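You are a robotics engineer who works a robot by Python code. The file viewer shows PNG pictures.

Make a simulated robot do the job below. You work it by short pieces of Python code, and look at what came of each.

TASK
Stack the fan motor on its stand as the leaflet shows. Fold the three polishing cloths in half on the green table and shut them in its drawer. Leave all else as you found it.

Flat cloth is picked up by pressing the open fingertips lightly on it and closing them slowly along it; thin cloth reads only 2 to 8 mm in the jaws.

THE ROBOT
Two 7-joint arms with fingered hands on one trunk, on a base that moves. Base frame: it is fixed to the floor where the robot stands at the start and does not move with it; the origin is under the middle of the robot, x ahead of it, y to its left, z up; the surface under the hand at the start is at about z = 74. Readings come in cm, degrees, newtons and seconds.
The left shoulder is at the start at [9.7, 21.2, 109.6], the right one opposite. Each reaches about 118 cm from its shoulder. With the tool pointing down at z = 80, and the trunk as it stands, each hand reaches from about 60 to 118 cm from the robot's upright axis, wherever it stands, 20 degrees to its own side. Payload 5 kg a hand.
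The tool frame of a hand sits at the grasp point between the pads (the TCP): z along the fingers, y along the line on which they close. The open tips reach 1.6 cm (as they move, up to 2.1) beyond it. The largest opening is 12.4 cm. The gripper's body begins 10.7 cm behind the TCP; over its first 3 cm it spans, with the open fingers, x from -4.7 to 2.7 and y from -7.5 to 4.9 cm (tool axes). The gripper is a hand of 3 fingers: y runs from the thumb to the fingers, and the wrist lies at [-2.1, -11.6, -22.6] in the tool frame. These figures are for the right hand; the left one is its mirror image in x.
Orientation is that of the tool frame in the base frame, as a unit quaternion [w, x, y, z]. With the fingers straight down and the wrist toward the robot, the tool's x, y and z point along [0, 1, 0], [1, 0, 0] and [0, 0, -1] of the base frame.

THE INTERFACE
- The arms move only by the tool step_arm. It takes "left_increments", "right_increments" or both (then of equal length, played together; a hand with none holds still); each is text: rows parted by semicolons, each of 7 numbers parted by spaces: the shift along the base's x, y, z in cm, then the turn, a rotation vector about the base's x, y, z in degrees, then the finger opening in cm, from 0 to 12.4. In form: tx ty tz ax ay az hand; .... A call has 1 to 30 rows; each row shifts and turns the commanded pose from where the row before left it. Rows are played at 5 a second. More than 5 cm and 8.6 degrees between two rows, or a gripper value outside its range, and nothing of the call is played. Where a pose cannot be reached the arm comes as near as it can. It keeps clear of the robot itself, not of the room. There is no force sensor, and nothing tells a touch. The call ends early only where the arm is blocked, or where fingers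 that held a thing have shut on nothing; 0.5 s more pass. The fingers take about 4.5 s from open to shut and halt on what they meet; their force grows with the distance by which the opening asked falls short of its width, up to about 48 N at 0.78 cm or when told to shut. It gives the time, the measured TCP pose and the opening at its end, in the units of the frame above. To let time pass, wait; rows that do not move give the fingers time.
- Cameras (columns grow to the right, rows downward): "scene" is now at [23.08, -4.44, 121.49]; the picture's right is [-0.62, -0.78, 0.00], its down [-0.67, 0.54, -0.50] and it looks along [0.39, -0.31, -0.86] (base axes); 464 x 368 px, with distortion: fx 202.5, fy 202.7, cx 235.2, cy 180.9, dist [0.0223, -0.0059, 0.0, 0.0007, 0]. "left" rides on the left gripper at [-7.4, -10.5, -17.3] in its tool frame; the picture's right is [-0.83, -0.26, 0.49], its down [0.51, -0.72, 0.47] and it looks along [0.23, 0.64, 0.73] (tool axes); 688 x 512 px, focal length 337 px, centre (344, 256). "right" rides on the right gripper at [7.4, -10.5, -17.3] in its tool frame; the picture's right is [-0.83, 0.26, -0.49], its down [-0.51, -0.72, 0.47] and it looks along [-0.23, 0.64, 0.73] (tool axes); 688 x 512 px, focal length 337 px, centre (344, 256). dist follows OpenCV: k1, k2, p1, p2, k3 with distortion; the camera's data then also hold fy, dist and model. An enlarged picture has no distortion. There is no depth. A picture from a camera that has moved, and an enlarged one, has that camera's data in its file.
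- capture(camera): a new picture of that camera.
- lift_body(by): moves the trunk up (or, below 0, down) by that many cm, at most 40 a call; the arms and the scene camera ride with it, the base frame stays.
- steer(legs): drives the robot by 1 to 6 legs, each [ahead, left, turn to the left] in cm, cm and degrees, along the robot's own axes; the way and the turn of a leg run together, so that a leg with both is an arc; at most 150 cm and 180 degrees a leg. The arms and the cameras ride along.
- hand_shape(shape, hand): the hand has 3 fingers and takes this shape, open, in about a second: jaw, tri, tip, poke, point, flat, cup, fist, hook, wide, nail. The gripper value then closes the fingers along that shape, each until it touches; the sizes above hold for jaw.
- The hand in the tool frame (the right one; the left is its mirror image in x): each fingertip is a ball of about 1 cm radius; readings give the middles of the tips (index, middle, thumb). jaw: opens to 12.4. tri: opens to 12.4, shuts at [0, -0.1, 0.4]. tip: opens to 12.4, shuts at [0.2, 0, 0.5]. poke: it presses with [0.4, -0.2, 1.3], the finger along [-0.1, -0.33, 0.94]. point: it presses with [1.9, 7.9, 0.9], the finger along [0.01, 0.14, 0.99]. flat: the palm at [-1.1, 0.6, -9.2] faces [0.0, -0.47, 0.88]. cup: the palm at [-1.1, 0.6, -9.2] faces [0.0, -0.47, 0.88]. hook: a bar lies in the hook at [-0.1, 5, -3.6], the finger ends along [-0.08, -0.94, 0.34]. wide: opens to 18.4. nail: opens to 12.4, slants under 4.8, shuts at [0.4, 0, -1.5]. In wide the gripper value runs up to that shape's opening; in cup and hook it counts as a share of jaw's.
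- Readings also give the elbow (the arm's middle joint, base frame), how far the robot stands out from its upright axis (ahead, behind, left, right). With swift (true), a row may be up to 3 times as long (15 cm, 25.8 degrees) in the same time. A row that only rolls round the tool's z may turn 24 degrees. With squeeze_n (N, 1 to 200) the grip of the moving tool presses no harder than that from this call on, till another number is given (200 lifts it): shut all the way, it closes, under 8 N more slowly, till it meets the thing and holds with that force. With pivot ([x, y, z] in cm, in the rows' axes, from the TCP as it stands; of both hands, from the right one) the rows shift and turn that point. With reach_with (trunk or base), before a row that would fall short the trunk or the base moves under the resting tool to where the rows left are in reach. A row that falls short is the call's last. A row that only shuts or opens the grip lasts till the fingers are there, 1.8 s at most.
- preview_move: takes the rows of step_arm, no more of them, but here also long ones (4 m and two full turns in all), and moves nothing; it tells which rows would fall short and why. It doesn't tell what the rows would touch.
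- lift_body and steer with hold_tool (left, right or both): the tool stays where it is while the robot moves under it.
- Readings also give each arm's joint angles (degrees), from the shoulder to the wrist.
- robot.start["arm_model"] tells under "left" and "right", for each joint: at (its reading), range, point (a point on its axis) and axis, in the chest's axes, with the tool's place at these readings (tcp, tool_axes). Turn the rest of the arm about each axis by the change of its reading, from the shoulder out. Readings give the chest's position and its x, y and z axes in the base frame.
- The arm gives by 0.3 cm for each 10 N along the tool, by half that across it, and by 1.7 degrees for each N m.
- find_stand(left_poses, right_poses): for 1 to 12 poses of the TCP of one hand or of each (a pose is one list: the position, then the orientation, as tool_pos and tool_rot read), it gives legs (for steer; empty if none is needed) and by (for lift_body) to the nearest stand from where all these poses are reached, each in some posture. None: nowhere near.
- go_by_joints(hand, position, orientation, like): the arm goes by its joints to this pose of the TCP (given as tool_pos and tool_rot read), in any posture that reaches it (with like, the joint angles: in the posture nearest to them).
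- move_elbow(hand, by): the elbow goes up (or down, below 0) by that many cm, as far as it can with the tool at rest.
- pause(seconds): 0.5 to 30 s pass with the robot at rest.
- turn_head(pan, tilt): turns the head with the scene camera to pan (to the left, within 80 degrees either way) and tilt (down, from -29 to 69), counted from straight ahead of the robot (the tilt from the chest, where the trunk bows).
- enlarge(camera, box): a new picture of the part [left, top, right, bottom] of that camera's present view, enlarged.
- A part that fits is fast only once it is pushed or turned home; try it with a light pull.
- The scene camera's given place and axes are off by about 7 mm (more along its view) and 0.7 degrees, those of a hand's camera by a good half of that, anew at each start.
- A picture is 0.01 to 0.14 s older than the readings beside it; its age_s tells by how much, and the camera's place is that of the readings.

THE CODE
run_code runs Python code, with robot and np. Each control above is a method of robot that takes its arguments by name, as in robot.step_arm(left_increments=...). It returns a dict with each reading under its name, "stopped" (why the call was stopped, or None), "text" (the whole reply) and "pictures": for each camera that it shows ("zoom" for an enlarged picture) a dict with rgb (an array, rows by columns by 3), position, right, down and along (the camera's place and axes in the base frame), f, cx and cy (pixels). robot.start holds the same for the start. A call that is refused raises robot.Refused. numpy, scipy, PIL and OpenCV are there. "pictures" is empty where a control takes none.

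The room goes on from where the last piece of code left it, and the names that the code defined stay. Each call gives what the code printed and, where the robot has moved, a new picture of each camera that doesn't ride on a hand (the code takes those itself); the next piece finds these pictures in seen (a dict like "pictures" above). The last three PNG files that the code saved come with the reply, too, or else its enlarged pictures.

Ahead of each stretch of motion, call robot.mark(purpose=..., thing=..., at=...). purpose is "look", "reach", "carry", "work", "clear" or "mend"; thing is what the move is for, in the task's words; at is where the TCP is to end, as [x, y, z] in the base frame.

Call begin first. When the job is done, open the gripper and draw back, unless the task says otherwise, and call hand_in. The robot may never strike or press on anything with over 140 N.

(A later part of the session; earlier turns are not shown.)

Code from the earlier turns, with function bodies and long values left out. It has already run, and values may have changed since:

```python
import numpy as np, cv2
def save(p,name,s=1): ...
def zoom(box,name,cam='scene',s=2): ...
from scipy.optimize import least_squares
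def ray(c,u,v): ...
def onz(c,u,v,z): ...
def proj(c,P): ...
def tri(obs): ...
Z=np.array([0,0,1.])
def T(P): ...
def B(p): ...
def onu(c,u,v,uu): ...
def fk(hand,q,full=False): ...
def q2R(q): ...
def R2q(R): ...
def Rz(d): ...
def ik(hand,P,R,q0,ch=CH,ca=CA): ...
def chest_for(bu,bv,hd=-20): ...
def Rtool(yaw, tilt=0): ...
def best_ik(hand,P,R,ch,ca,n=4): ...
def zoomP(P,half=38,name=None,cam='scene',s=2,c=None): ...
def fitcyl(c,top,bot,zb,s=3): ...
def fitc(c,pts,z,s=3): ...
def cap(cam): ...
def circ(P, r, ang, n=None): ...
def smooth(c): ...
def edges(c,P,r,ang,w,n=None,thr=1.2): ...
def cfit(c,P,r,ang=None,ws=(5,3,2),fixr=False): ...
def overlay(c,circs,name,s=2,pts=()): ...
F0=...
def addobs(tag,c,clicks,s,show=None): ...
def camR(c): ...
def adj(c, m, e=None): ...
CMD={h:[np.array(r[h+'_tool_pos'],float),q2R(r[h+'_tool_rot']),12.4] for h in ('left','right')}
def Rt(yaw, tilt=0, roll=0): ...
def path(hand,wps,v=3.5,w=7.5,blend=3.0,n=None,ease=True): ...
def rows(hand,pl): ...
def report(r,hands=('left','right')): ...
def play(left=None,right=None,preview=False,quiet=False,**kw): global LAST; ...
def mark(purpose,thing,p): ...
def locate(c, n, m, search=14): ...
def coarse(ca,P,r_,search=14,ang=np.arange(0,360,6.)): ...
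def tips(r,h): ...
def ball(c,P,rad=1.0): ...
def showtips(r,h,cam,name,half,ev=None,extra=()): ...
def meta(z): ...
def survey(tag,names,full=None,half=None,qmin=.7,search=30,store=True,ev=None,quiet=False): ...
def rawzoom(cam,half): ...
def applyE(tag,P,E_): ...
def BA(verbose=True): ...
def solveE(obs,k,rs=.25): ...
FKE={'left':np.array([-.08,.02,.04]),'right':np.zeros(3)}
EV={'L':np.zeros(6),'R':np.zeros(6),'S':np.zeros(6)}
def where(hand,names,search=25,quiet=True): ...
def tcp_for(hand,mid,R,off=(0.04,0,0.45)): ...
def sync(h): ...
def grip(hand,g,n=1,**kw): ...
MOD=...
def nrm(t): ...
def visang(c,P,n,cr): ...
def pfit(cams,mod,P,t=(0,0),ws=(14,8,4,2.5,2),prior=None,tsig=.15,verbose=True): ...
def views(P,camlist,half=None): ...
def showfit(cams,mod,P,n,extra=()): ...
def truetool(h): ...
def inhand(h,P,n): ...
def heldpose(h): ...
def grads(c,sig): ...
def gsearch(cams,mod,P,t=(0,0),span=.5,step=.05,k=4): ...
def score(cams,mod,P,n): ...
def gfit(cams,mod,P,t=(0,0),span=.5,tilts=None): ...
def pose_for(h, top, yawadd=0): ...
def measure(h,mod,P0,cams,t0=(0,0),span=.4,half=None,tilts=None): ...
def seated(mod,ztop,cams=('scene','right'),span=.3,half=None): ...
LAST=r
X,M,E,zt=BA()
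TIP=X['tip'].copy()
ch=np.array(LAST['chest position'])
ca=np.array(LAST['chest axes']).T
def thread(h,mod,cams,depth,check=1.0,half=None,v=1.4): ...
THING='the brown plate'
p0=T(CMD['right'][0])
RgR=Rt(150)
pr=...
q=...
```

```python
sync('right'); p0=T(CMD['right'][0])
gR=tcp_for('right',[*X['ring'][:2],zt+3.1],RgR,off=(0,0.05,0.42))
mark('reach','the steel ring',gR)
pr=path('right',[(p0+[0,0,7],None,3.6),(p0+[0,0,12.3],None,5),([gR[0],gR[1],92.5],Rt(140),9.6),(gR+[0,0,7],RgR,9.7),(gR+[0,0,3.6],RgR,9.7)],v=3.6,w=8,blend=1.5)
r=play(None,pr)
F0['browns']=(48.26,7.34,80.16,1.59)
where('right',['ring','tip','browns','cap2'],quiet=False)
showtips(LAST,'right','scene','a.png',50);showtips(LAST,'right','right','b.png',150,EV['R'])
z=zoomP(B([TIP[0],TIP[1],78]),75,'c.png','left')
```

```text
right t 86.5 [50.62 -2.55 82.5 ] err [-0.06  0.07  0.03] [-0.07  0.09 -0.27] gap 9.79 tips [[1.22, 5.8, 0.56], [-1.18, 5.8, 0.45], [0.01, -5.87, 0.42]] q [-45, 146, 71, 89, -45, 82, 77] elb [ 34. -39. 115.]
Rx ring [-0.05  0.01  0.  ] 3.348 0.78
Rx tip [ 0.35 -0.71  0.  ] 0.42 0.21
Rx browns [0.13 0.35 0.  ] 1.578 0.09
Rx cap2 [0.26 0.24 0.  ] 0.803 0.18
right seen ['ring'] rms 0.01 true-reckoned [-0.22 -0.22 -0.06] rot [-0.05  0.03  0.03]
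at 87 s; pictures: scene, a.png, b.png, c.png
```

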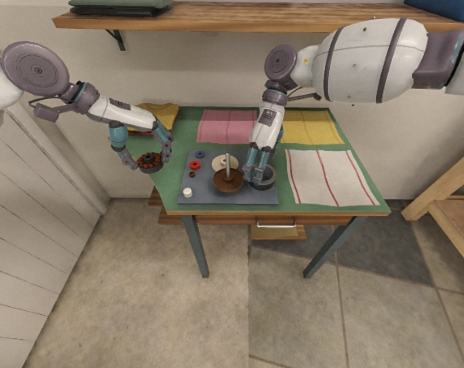

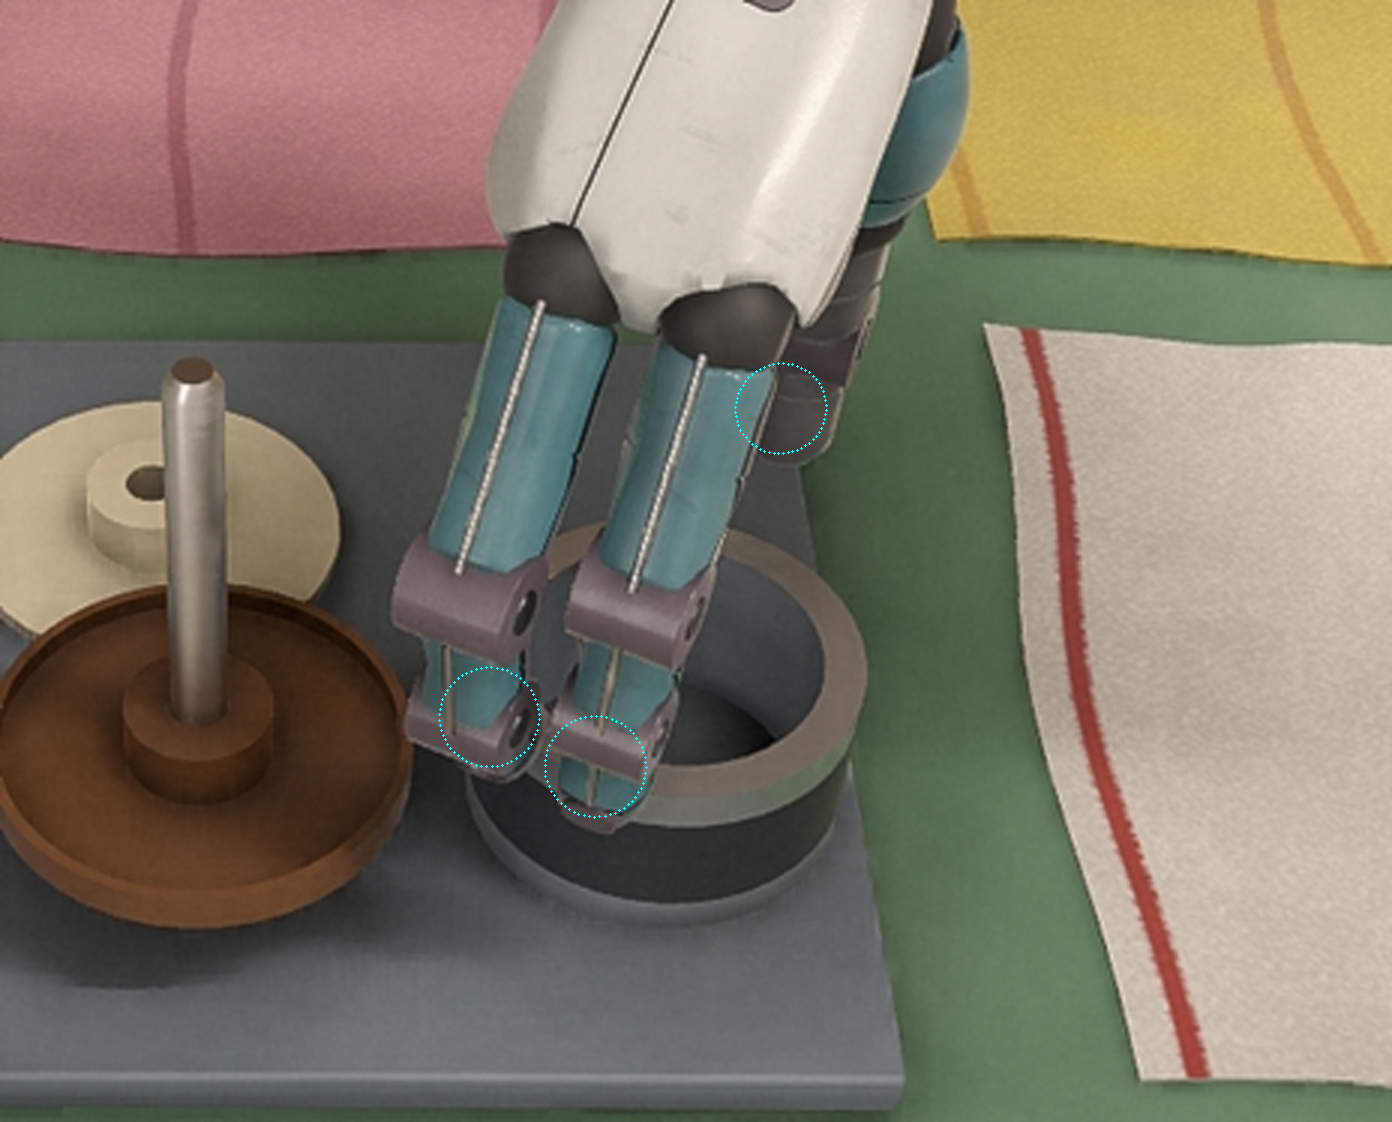

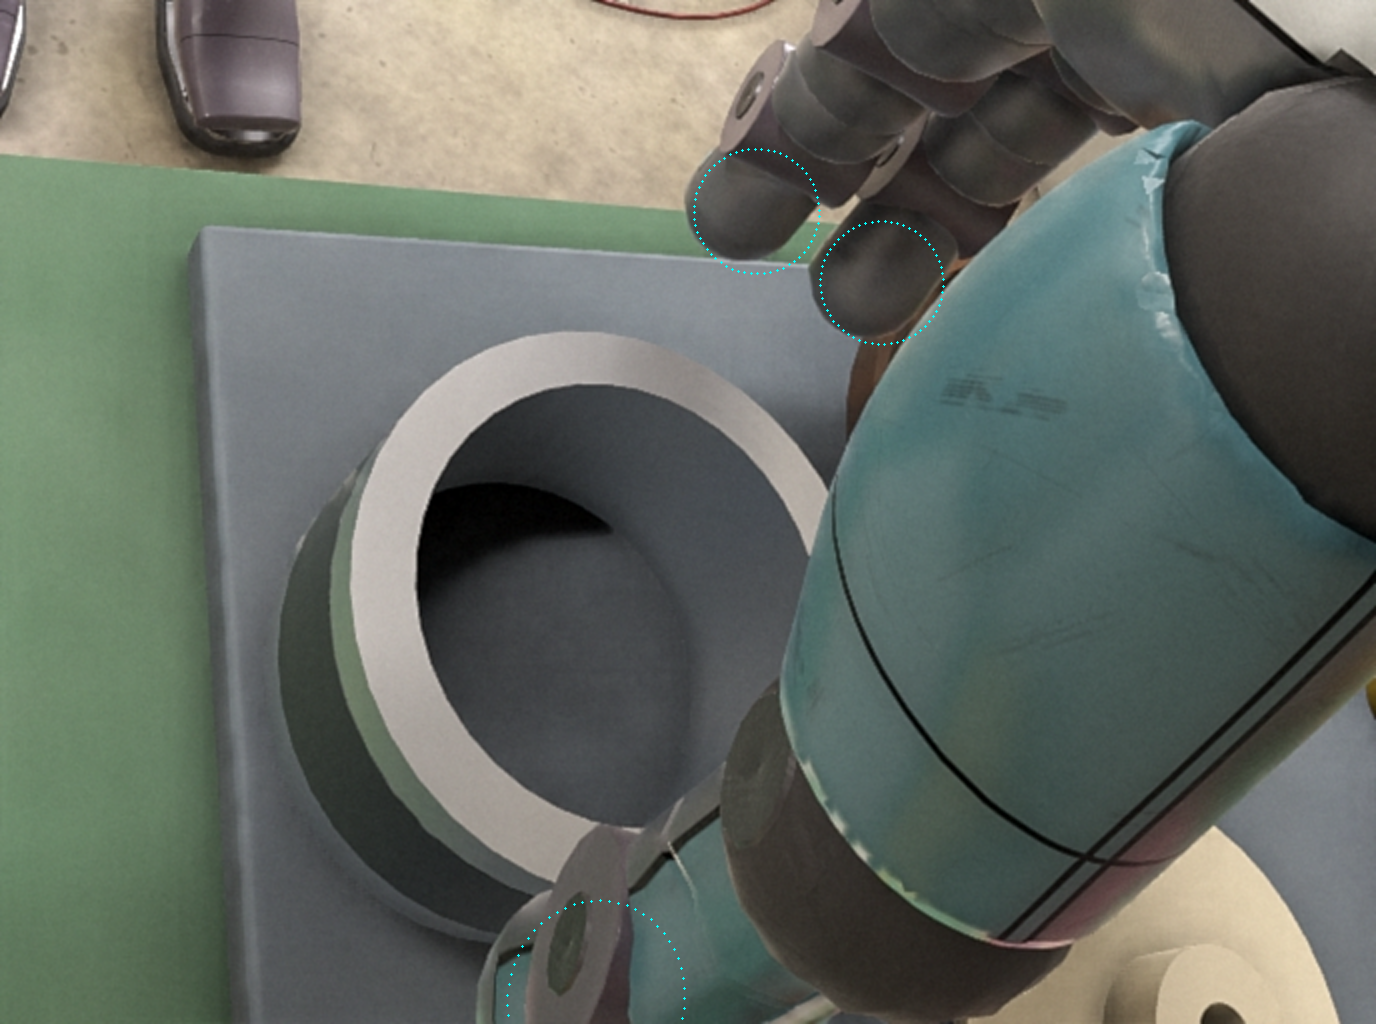

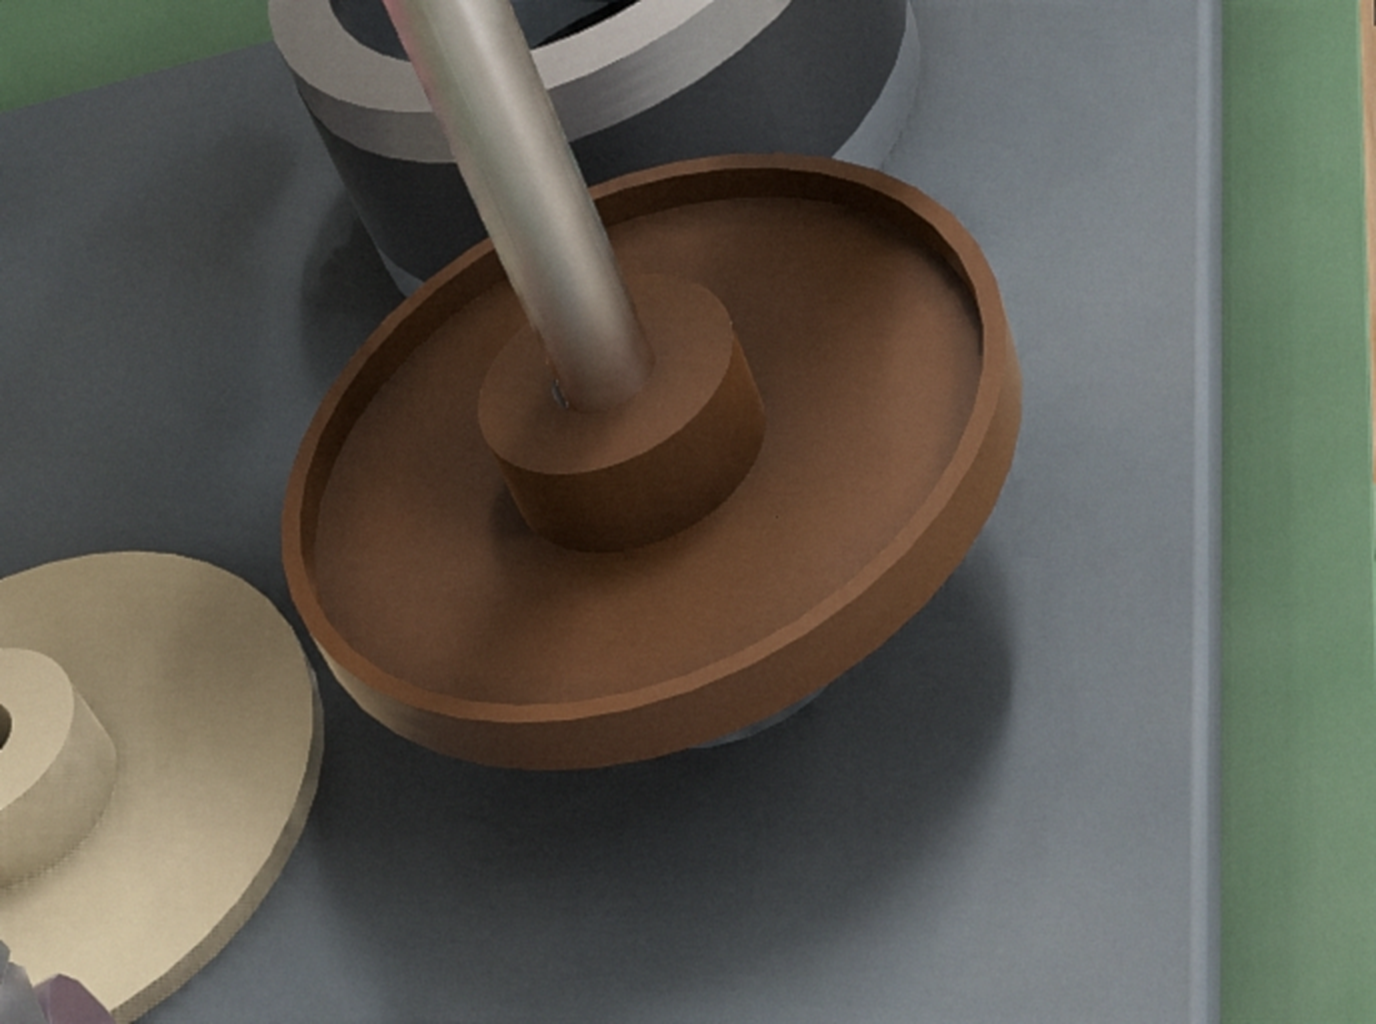

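```python
vs=views(B([48.26,7.34,79.2]),['scene','left'],5.5)
def dimfit(vs,P,circs):
    out=[]
    for dz,rad,ty in circs:
        x=np.array([dz,rad])
        for w in (3,2,2):
            D=[]
            for c in vs:
                a=visang(c,P,Z,(x[0],x[1],ty)); e,idx,nn=edges(c,P+x[0]*Z,x[1],a,w); D.append((c,a[idx],e,nn))
            s=least_squares(lambda y:np.concatenate([((proj(c,circ(P+y[0]*Z,y[1],a))-e)*nn).sum(1) for c,a,e,nn in D]),x,loss='cauchy',f_scale=.5); x=s.x
        print(x,round(float((np.abs(s.fun)<.8).mean()),2)); out.append((x[0],x[1],ty))
    return out
cs=dimfit(vs,B([48.26,7.34,80.16]),[(0,1.59,'t'),(-.92,4.58,'t'),(-.92,4.35,'t'),(-1.8,4.58,'o'),(-1.38,1.59,'o')])
sync('right')
gR=tcp_for('right',[*X['ring'][:2],zt+3.15],RgR,off=(0,0.0,0.42))
r=play(None,path('right',[(gR,RgR,9.7)],v=1.4))
r=grip('right',0,1,squeeze_n=16)
mark('carry','the steel ring',TIP+[0,0,4])
r=play(None,path('right',[(gR+[0,0,2.5],RgR,0)],v=.9,ease=False))
measure('right','ring',B(X['ring']+[0,0,2.5]),['right','scene','left'],half=5.5)
```

```text
[-0.07  1.6 ] 0.95
[-0.97  4.6 ] 0.92
[-0.97  4.34] 0.99
[-1.89  4.58] 0.93
[-1.49  1.59] 0.95
right t 87.8 [50.66 -2.65 79.01] err [ 0.03 -0.   -0.01] [-0.07  0.09  0.24] gap 9.79 tips [[1.22, 5.8, 0.56], [-1.18, 5.8, 0.45], [0.01, -5.87, 0.42]] q [-48, 147, 70, 89, -46, 81, 76] elb [ 34. -39. 113.]
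right t 89.3 [50.68 -2.68 79.02] err [ 0.05 -0.03  0.  ] [-0.07  0.09  0.24] gap 7.74 tips [[1.22, 4.7, 0.51], [-1.29, 4.71, 0.52], [-0.01, -5.03, 0.51]] q [-48, 147, 70, 89, -46, 81, 76] elb [ 34. -39. 113.]
right t 90.3 [50.66 -2.67 81.48] err [ 0.03 -0.01 -0.04] [-0.07  0.09  0.24] gap 7.74 tips [[1.22, 4.7, 0.51], [-1.29, 4.71, 0.52], [-0.01, -5.03, 0.51]] q [-46, 146, 70, 89, -45, 82, 76] elb [ 34. -39. 115.]
fit top [50.4 -2.9 82.1] tilt deg [0.34 0.64] inl [0.5  0.65 0.37]
in hand (array([ 0.04,  0.02, -0.68]), array([-0.01,  0.  , -1.  ]))
at 90 s; pictures: scene, a.png, b.png, c.png
```

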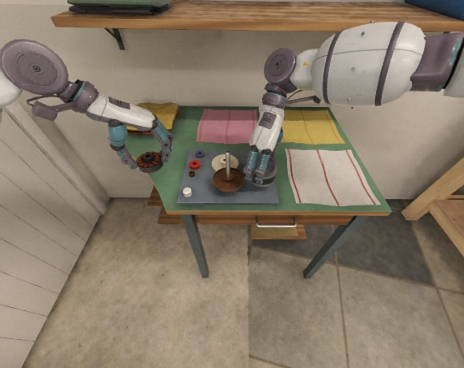

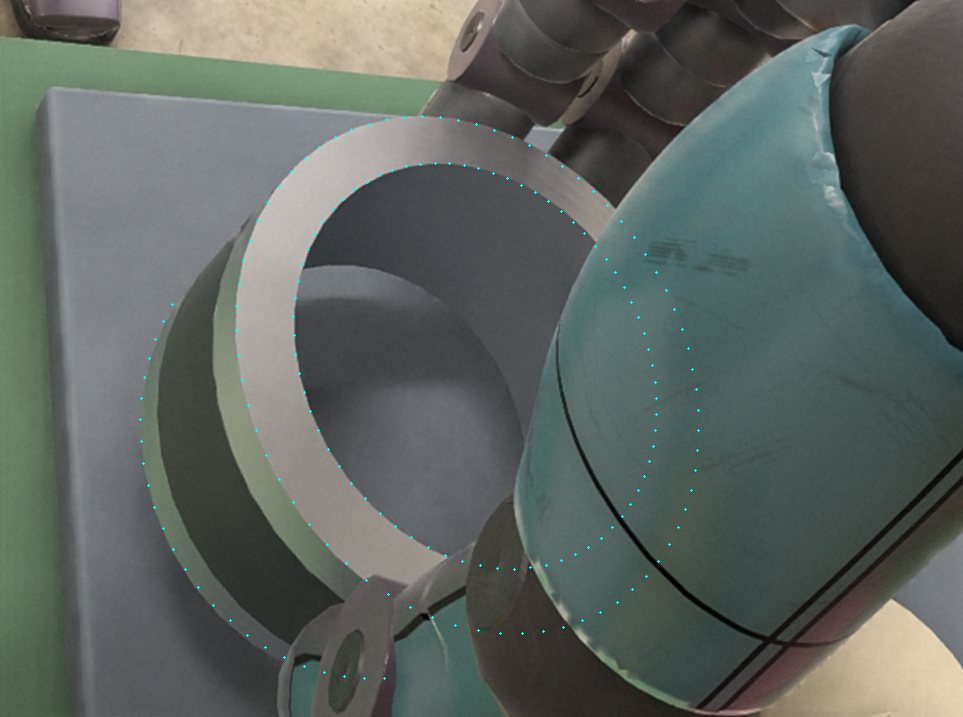

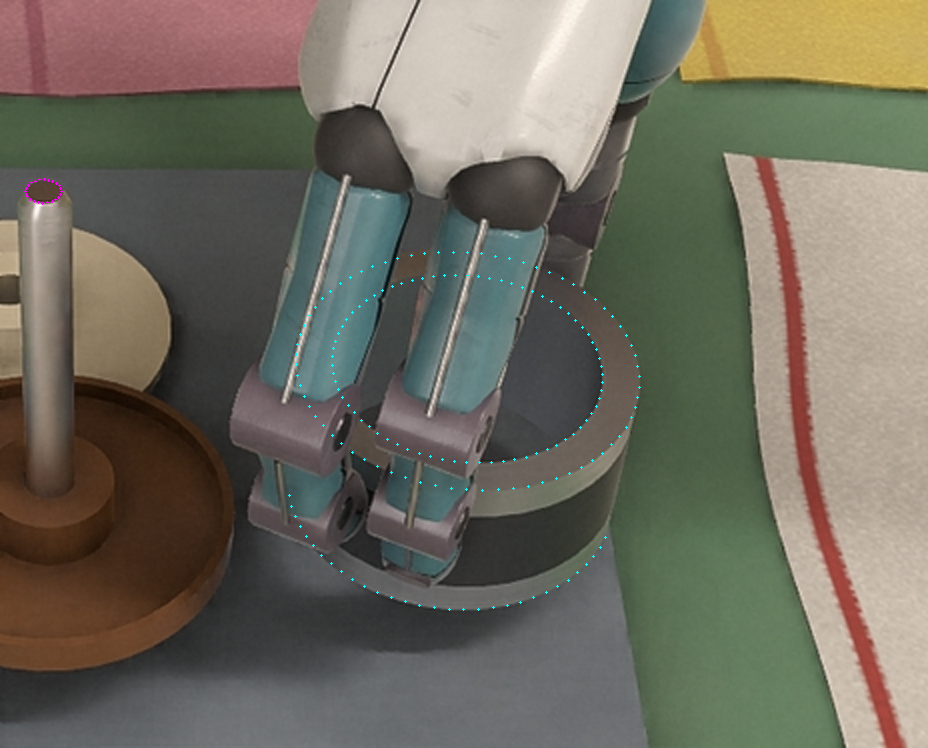

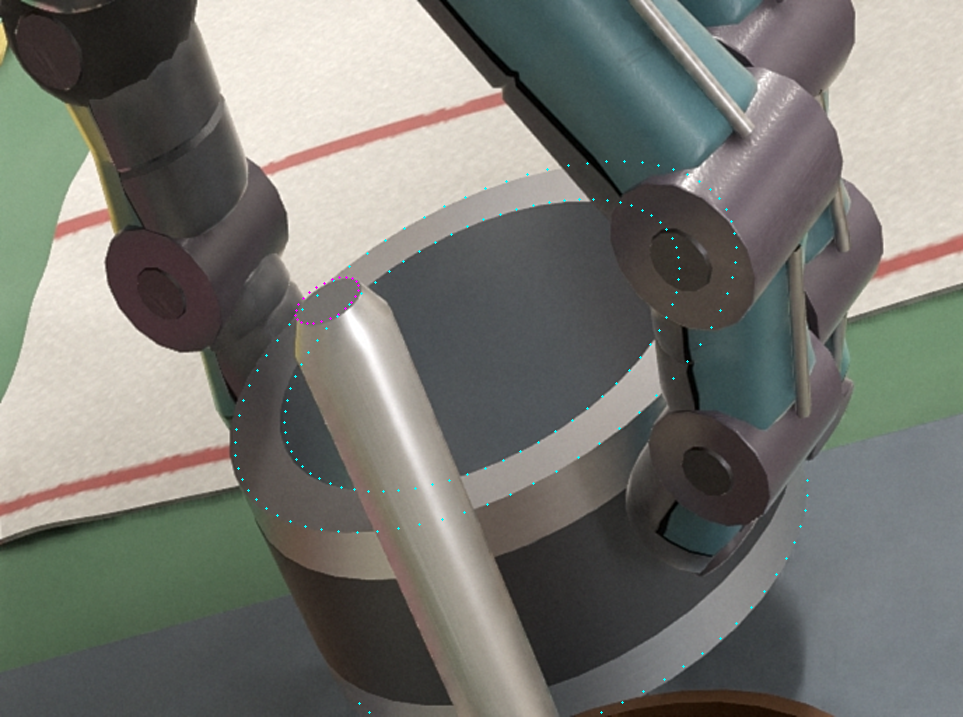

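```python
MOD['brown']=dict(h=1.8,c=[(0,1.595,'t'),(0,.635,'t'),(-0.9,4.59,'t'),(-0.9,4.34,'t'),(-1.81,4.58,'o')])
BR=np.array([48.25,7.335,78.69])
p_,R_=pose_for('right',BR+[0,0,4.33+1.0],yawadd=-45)
p0=T(CMD['right'][0]); zt_=p_[2]+(TIP[2]+1.3-79.69)
pr=path('right',[([p0[0],p0[1],zt_+.5],Rz(-15)@CMD['right'][1],0),([p_[0],p_[1],zt_+.5],R_,0),(p_,R_,0)],v=2.8,blend=1.5)
mark('carry','the steel ring',p_-[0,0,1])
r=play(None,pr,preview=True)
if 'every row' in r['text']:
    r=play(None,pr)
    where('right',['cap2','brass','red','cream','tip'])
    P0,n0=heldpose('right'); print(T(P0),T(n0))
    P,n=measure('right','ring',P0+[0,0,0],['right','scene','left'],T(n0)[:2],span=.3,half=6); print('bottom',T(P-4.33*n))
```

```text
14 every row is in reach
right fingertips at the last pose, as now bent (base frame): [[47.3, -4.8, 82.9], [49.8, -5.0, 82.9], [47.7, -14.5, 83.0]]
right t 93.7 [48.52  7.48 83.36] err [ 0.03 -0.08 -0.08] [-0.15  0.11  0.07] gap 7.74 tips [[1.22, 4.7, 0.51], [-1.29, 4.71, 0.52], [0.07, -4.98, 0.43]] q [-38, 146, 65, 103, -49, 46, 123] elb [ 33. -40. 120.]
numpy/_core/fromnumeric.py:3860: RuntimeWarning: Mean of empty slice.
  return _methods._mean(a, axis=axis, dtype=dtype,
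numpy/_core/_methods.py:144: RuntimeWarning: invalid value encountered in scalar divide
  ret = ret.dtype.type(ret / rcount)
right seen [] rms nan true-reckoned [0. 0. 0.] rot [0. 0. 0.]
[48.47  7.49 84.04] [-0.  0.  1.]
fit top [48.24  7.23 84.  ] tilt deg [-0.82  0.81] inl [0.18 0.79 0.35]
in hand (array([ 0.33, -0.17, -0.65]), array([ 0.  ,  0.02, -1.  ]))
bottom [48.3   7.17 79.68]
at 94 s; pictures: scene, a.png, b.png, c.png
```

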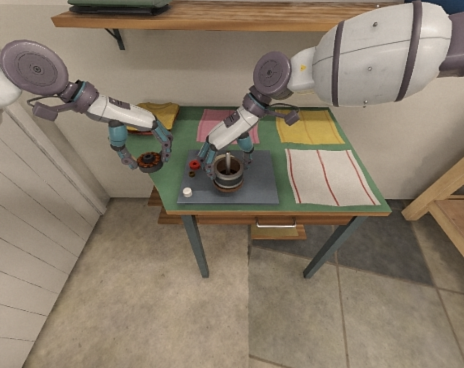

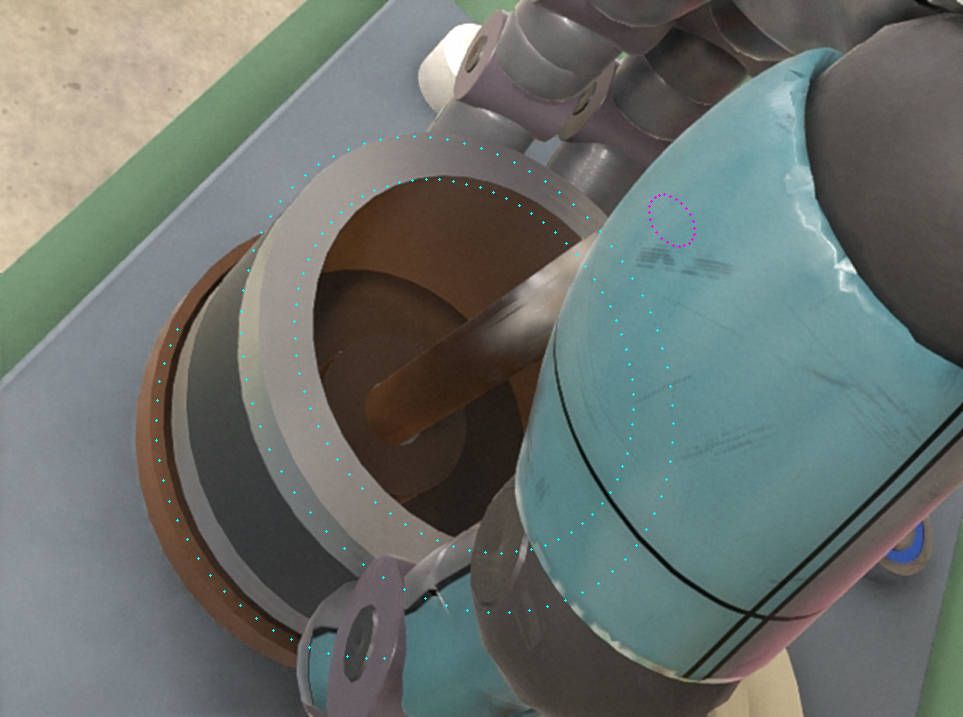

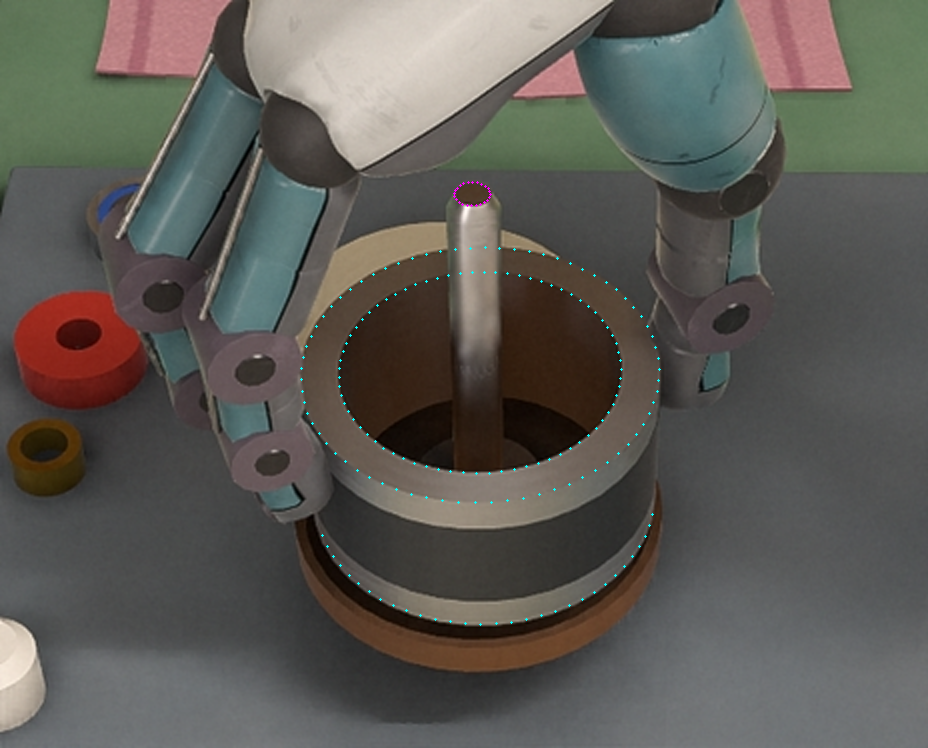

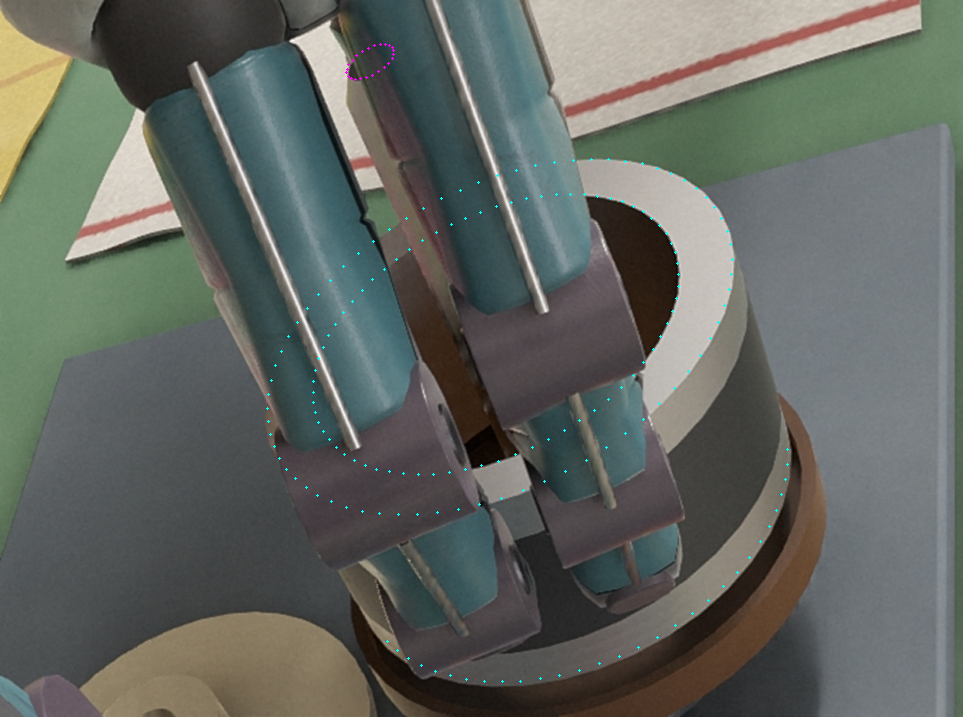

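```python
EV['R']=E['R6'].copy(); EV['R'][:3]=B([-.22,-.24,-.08]); EV['R'][3:]=0; FKE['right']=np.array([-.22,-.24,-.08])
_where=where
def where(hand,names,**kw):
    k=hand[0].upper(); old=(EV[k].copy(),FKE[hand].copy()); e=_where(hand,names,**kw)
    if not np.any(e): EV[k],FKE[hand]=old
P,n=measure('right','ring',P,['scene','left'],T(n)[:2],span=.2,half=6); print('bottom',T(P-4.33*n))
p_,R_=pose_for('right',BR+[0,0,4.33+.75]); p2,_=pose_for('right',BR+[0,0,4.33+.02])
r=play(None,[(B(p_),R_,0),(B(p_),R_,0),(B((p_+p2)/2),R_,0),(B(p2),R_,0)])
P0,n0=heldpose('right'); print(T(P0),T(n0))
P,n=measure('right','ring',P0,['scene','left'],T(n0)[:2],span=.2,half=6); print('bottom',T(P-4.33*n))
```

```text
fit top [48.23  7.24 84.02] tilt deg [-1.17  0.83] inl [0.81 0.36]
in hand (array([ 0.05,  0.01, -0.74]), array([ 0.01,  0.02, -1.  ]))
bottom [48.32  7.18 79.69]
right t 94.9 [48.54  7.63 82.45] err [ 0.05 -0.03 -0.01] [ 0.02 -0.02  0.08] gap 7.74 tips [[1.22, 4.7, 0.51], [-1.29, 4.71, 0.52], [0.0, -4.98, 0.37]] q [-40, 146, 65, 103, -48, 46, 122] elb [ 33. -40. 118.]
[48.27  7.37 83.11] [-0. -0.  1.]
fit top [48.23  7.37 83.12] tilt deg [-0.29 -0.58] inl [0.84 0.37]
in hand (array([ 0.09,  0.02, -0.75]), array([ 0.01,  0.01, -1.  ]))
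bottom [48.25  7.41 78.79]
at 95 s; pictures: scene, a.png, b.png
```

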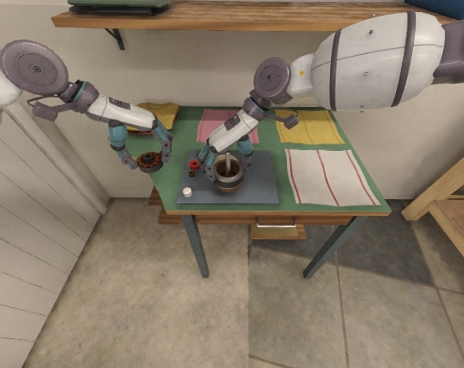

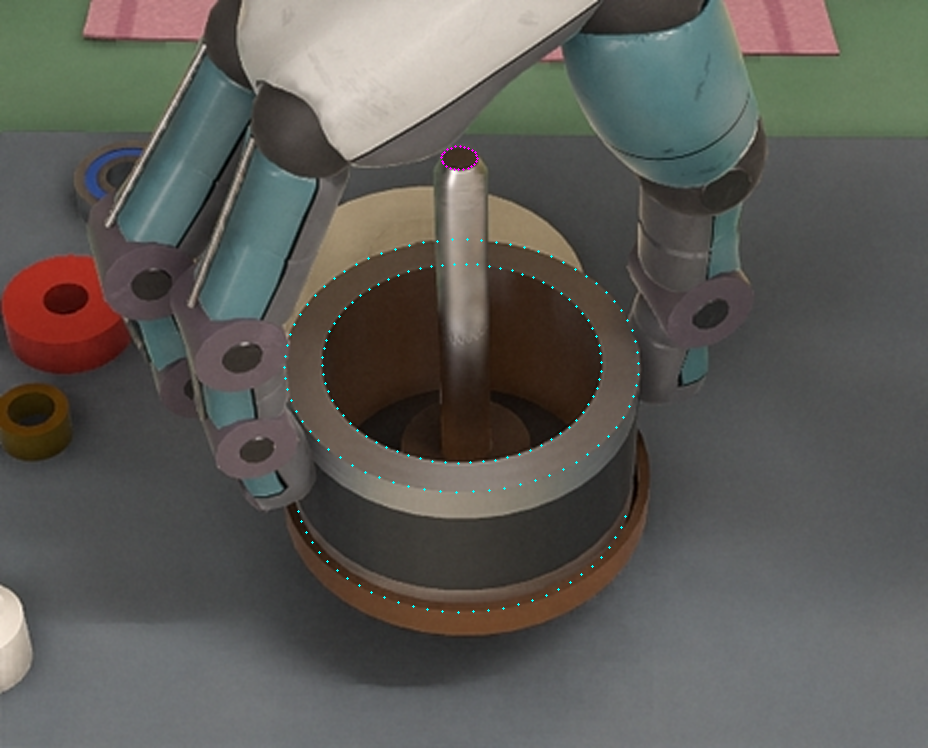

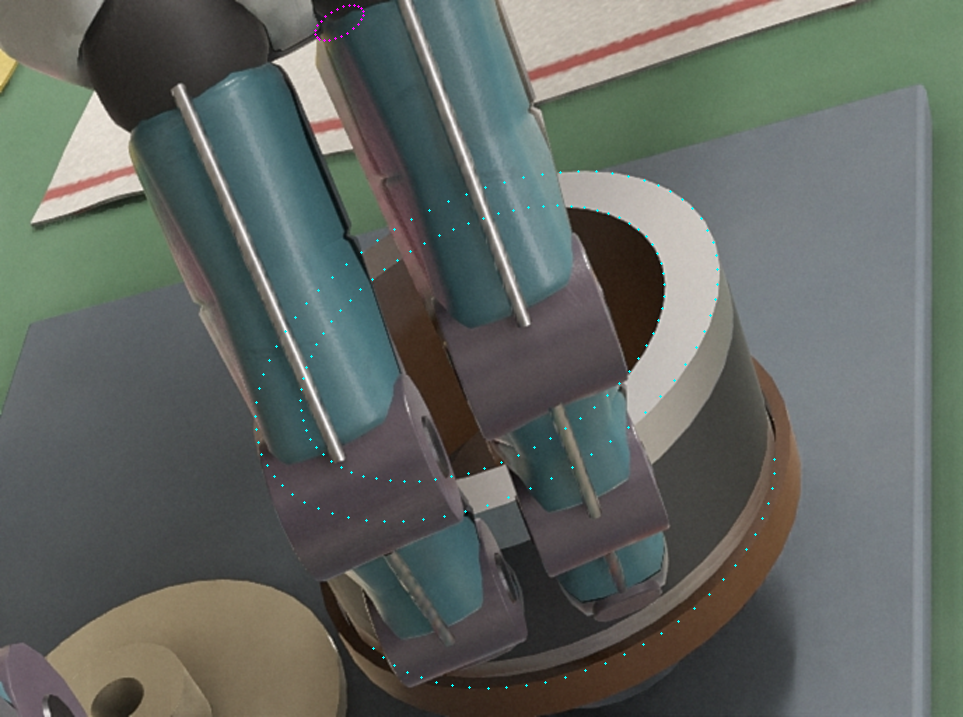

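```python
r=play(None,[(CMD['right'][0]+B([0,-.04,-.1]),CMD['right'][1],0)],quiet=True)
mark('clear','the steel ring',[57,-14,89])
r=grip('right',9.6,1)
p0=T(CMD['right'][0])
r=play(None,path('right',[(p0+[0,0,10.3],None,9.6),([54,-8,92],Rt(92),9.6),([57,-15,89.5],Rt(85),9.6)],v=3.5,blend=1.5))
where('right',['tip','cap2','brass','red','b2','cream'])
P=seated('ring',83.02,('scene','left','right'),half=6); RG=T(P)
P0,n0=heldpose('left'); P,n=measure('left','rotor',P0,['left','scene'],T(n0)[:2],span=.3,half=4)
```

```text
right t 96.6 [48.5   7.59 82.31] err [ 0.01 -0.04 -0.05] [-0.09 -0.05  0.08] gap 9.65 tips [[1.18, 5.63, 0.47], [-1.14, 5.7, 0.47], [0.0, -5.85, 0.39]] q [-40, 146, 65, 103, -48, 46, 121] elb [ 33. -40. 118.]
right t 99.3 [ 57.01 -15.    89.45] err [ 0.01  0.   -0.05] [-0.03  0.23  0.29] gap 9.68 tips [[1.18, 5.63, 0.47], [-1.14, 5.7, 0.47], [0.0, -5.85, 0.39]] q [-33, 128, 63, 96, -46, 56, 122] elb [ 23. -52. 120.]
right seen ['tip', 'red', 'b2', 'cream'] rms 0.05 true-reckoned [-0.12 -0.07 -0.17] rot [-0.08  0.24  0.01]
fit top [48.27  7.35 83.09] tilt deg [-0.24 -0.26] inl [0.83 0.44 0.61]
expected top 83.02
fit top [47.32 28.12 88.23] tilt deg [-0.86  0.4 ] inl [0.67 0.52]
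in hand (array([-0.04,  0.04, -1.06]), array([-0.1 , -0.02, -1.  ]))
at 99 s; pictures: scene, c.png, a.png, b.png
```

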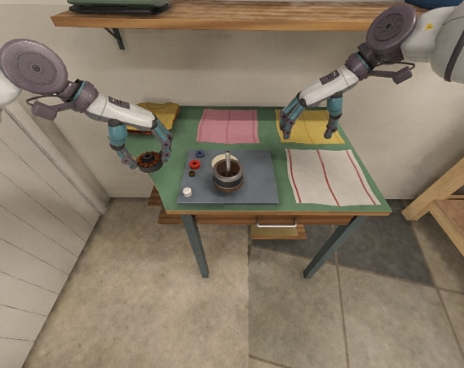

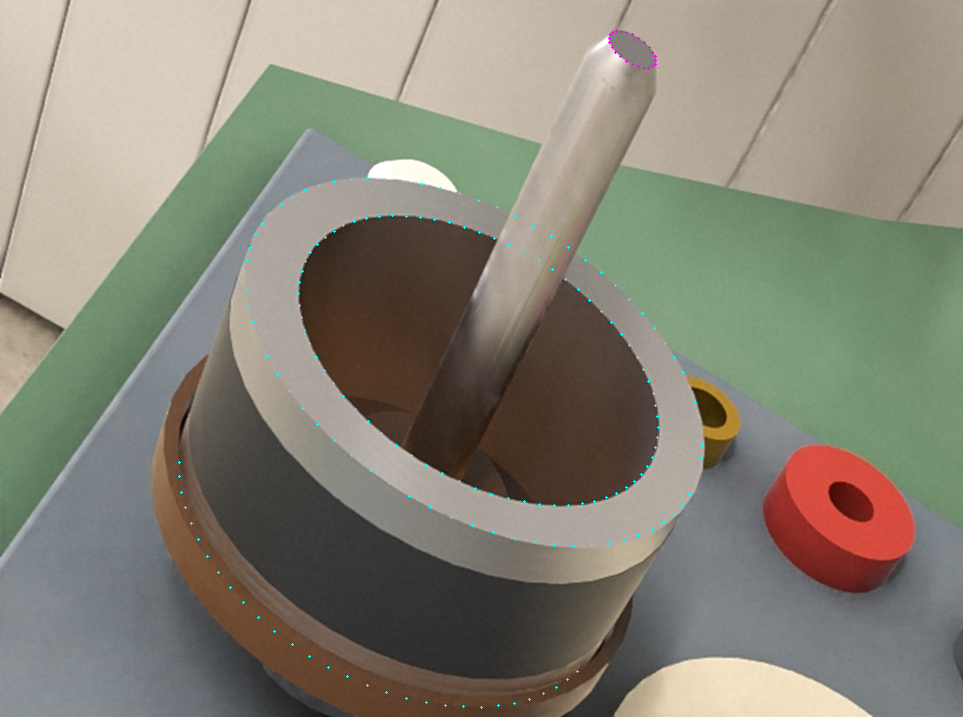

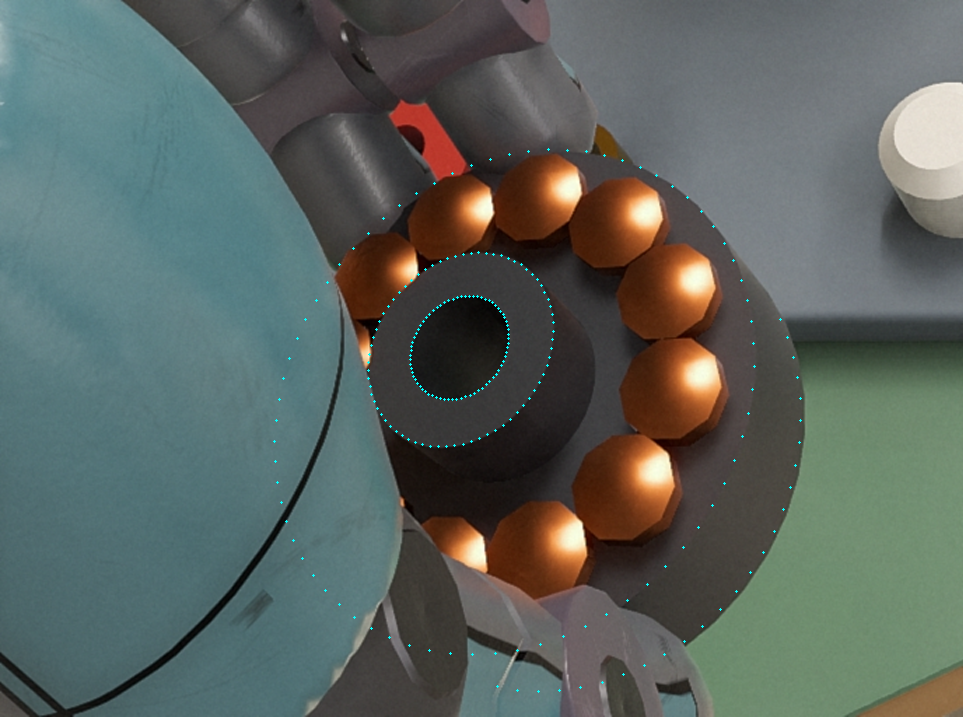

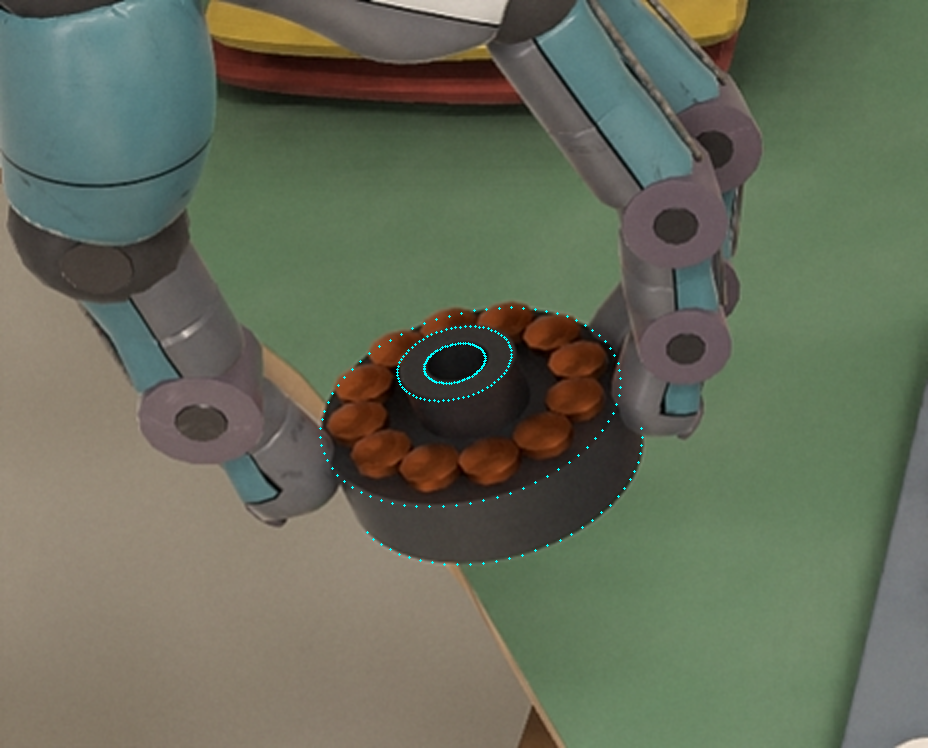

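```python
F0['rings']=(*RG,3.312)
p_,R_=pose_for('left',TIP+[0,0,2.98+.6],yawadd=7)
mark('carry','the rotor',p_)
r=play(path('left',[([p_[0],17,p_[2]+1.2],R_,0),(p_+[0,2,1.0],R_,0),(p_,R_,0)],v=3,blend=2))
where('left',['rings','cream','cap2','brass','red'],quiet=False)
P0,n0=heldpose('left'); print(T(P0),T(n0))
P,n=measure('left','rotor',P0,['left','scene','right'],T(n0)[:2],span=.3,half=4.5);print('bottom',T(P-2.98*n))
```

```text
left t 101.5 [48.26  7.26 91.71] err [-0.13  0.05  0.02] [ 0.03 -0.12 -0.07] gap 5.44 tips [[-1.22, 3.55, 0.48], [1.3, 3.66, 0.51], [0.0, -4.0, 0.37]] q [122, 46, -80, 117, 86, -61, 18] elb [ 27.  59. 108.]
Lx rings [-0.18  0.01  0.  ] 3.317 0.57
Lx cream [-0.58  0.04  0.  ] 4.545 0.18
Lx cap2 [ 0.16 -0.2   0.  ] 0.795 0.0
Lx brass [-0.2  0.   0. ] 0.991 0.73
Lx red [-0.19  0.    0.  ] 1.796 0.98
left seen ['brass', 'red'] rms 0.04 true-reckoned [0.14 0.07 0.07] rot [ 0.02 -0.07  0.06]
[48.46  7.32 92.84] [-0.01  0.    1.  ]
fit top [48.37  7.32 92.93] tilt deg [ 0.62 -0.87] inl [0.7  0.53 0.67]
in hand (array([-0.13, -0.02, -1.14]), array([-0.09,  0.01, -1.  ]))
bottom [48.33  7.37 89.95]
at 101 s; pictures: scene, a.png, b.png, c.png
```

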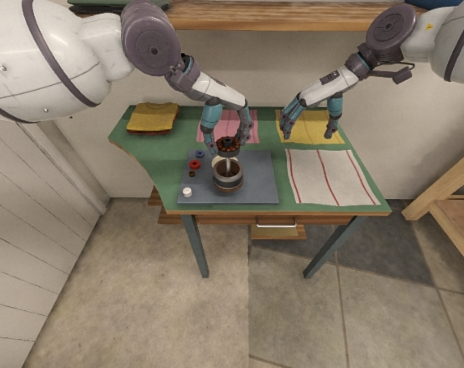

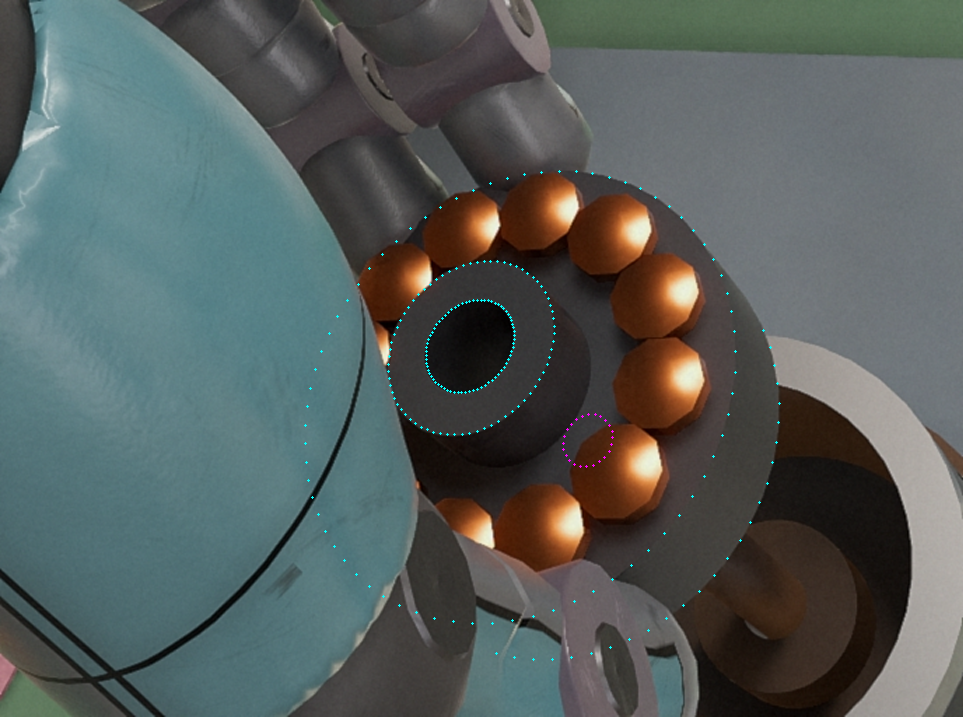

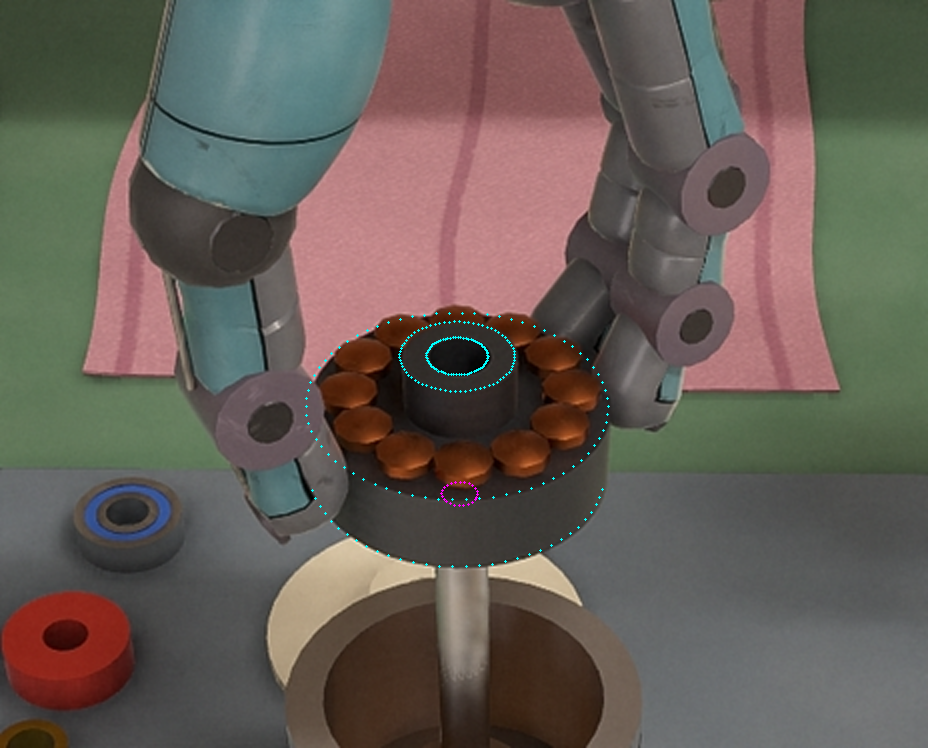

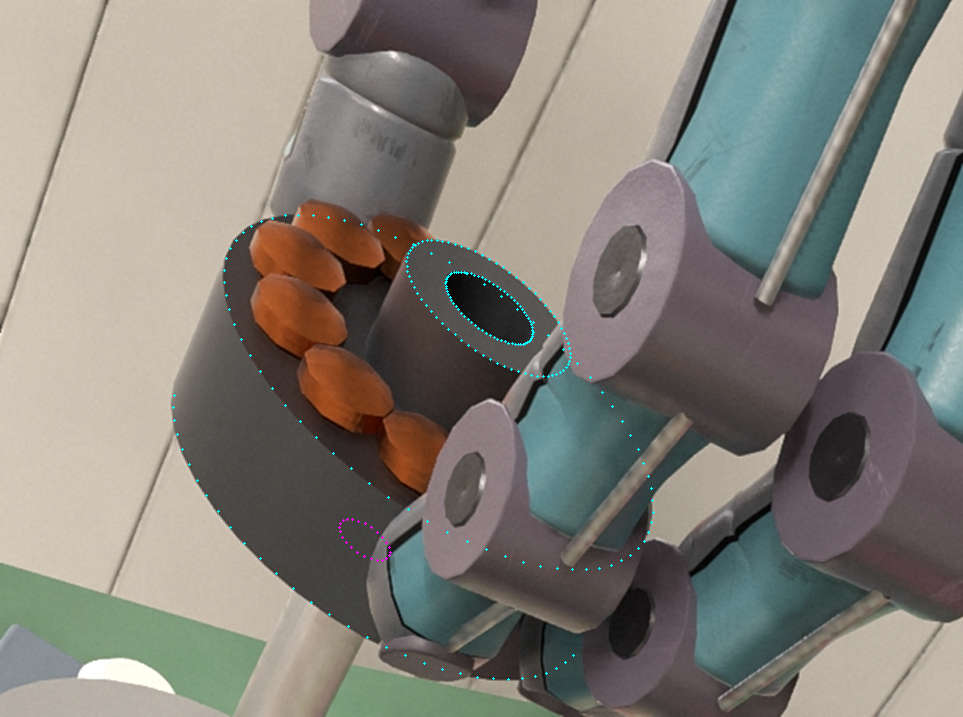

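```python
THING='the rotor'
print(thread('left','rotor',['left','scene','right'],3.4,check=0.3,half=4.5,v=1.0))
```

```text
left t 103.3 [48.14  7.23 87.8 ] err [-0.13  0.03 -0.01] [-0.28  0.02 -0.12] gap 5.44 tips [[-1.22, 3.55, 0.48], [1.3, 3.66, 0.51], [0.0, -4.0, 0.37]] q [119, 47, -81, 118, 82, -58, 18] elb [ 26.  59. 106.]
[48.24  7.31 89.02] [0.   0.01 1.  ]
fit top [48.23  7.32 89.02] tilt deg [0.31 0.45] inl [0.76 0.61 0.6 ]
in hand (array([-0.13, -0.03, -1.14]), array([-0.09,  0.01, -1.  ]))
left t 104.6 [48.18  7.23 84.74] err [-0.08  0.01  0.01] [-0.11  0.39 -0.03] gap 5.44 tips [[-1.22, 3.55, 0.48], [1.3, 3.66, 0.51], [0.0, -4.0, 0.37]] q [117, 47, -83, 118, 80, -56, 18] elb [ 26.  59. 105.]
fit top [48.28  7.31 85.96] tilt deg [ 0.19 -0.17] inl [0.48 0.54 0.58]
in hand (array([-0.13, -0.04, -1.14]), array([-0.09,  0.  , -1.  ]))
True
at 105 s; pictures: scene, a.png, b.png, c.png
```

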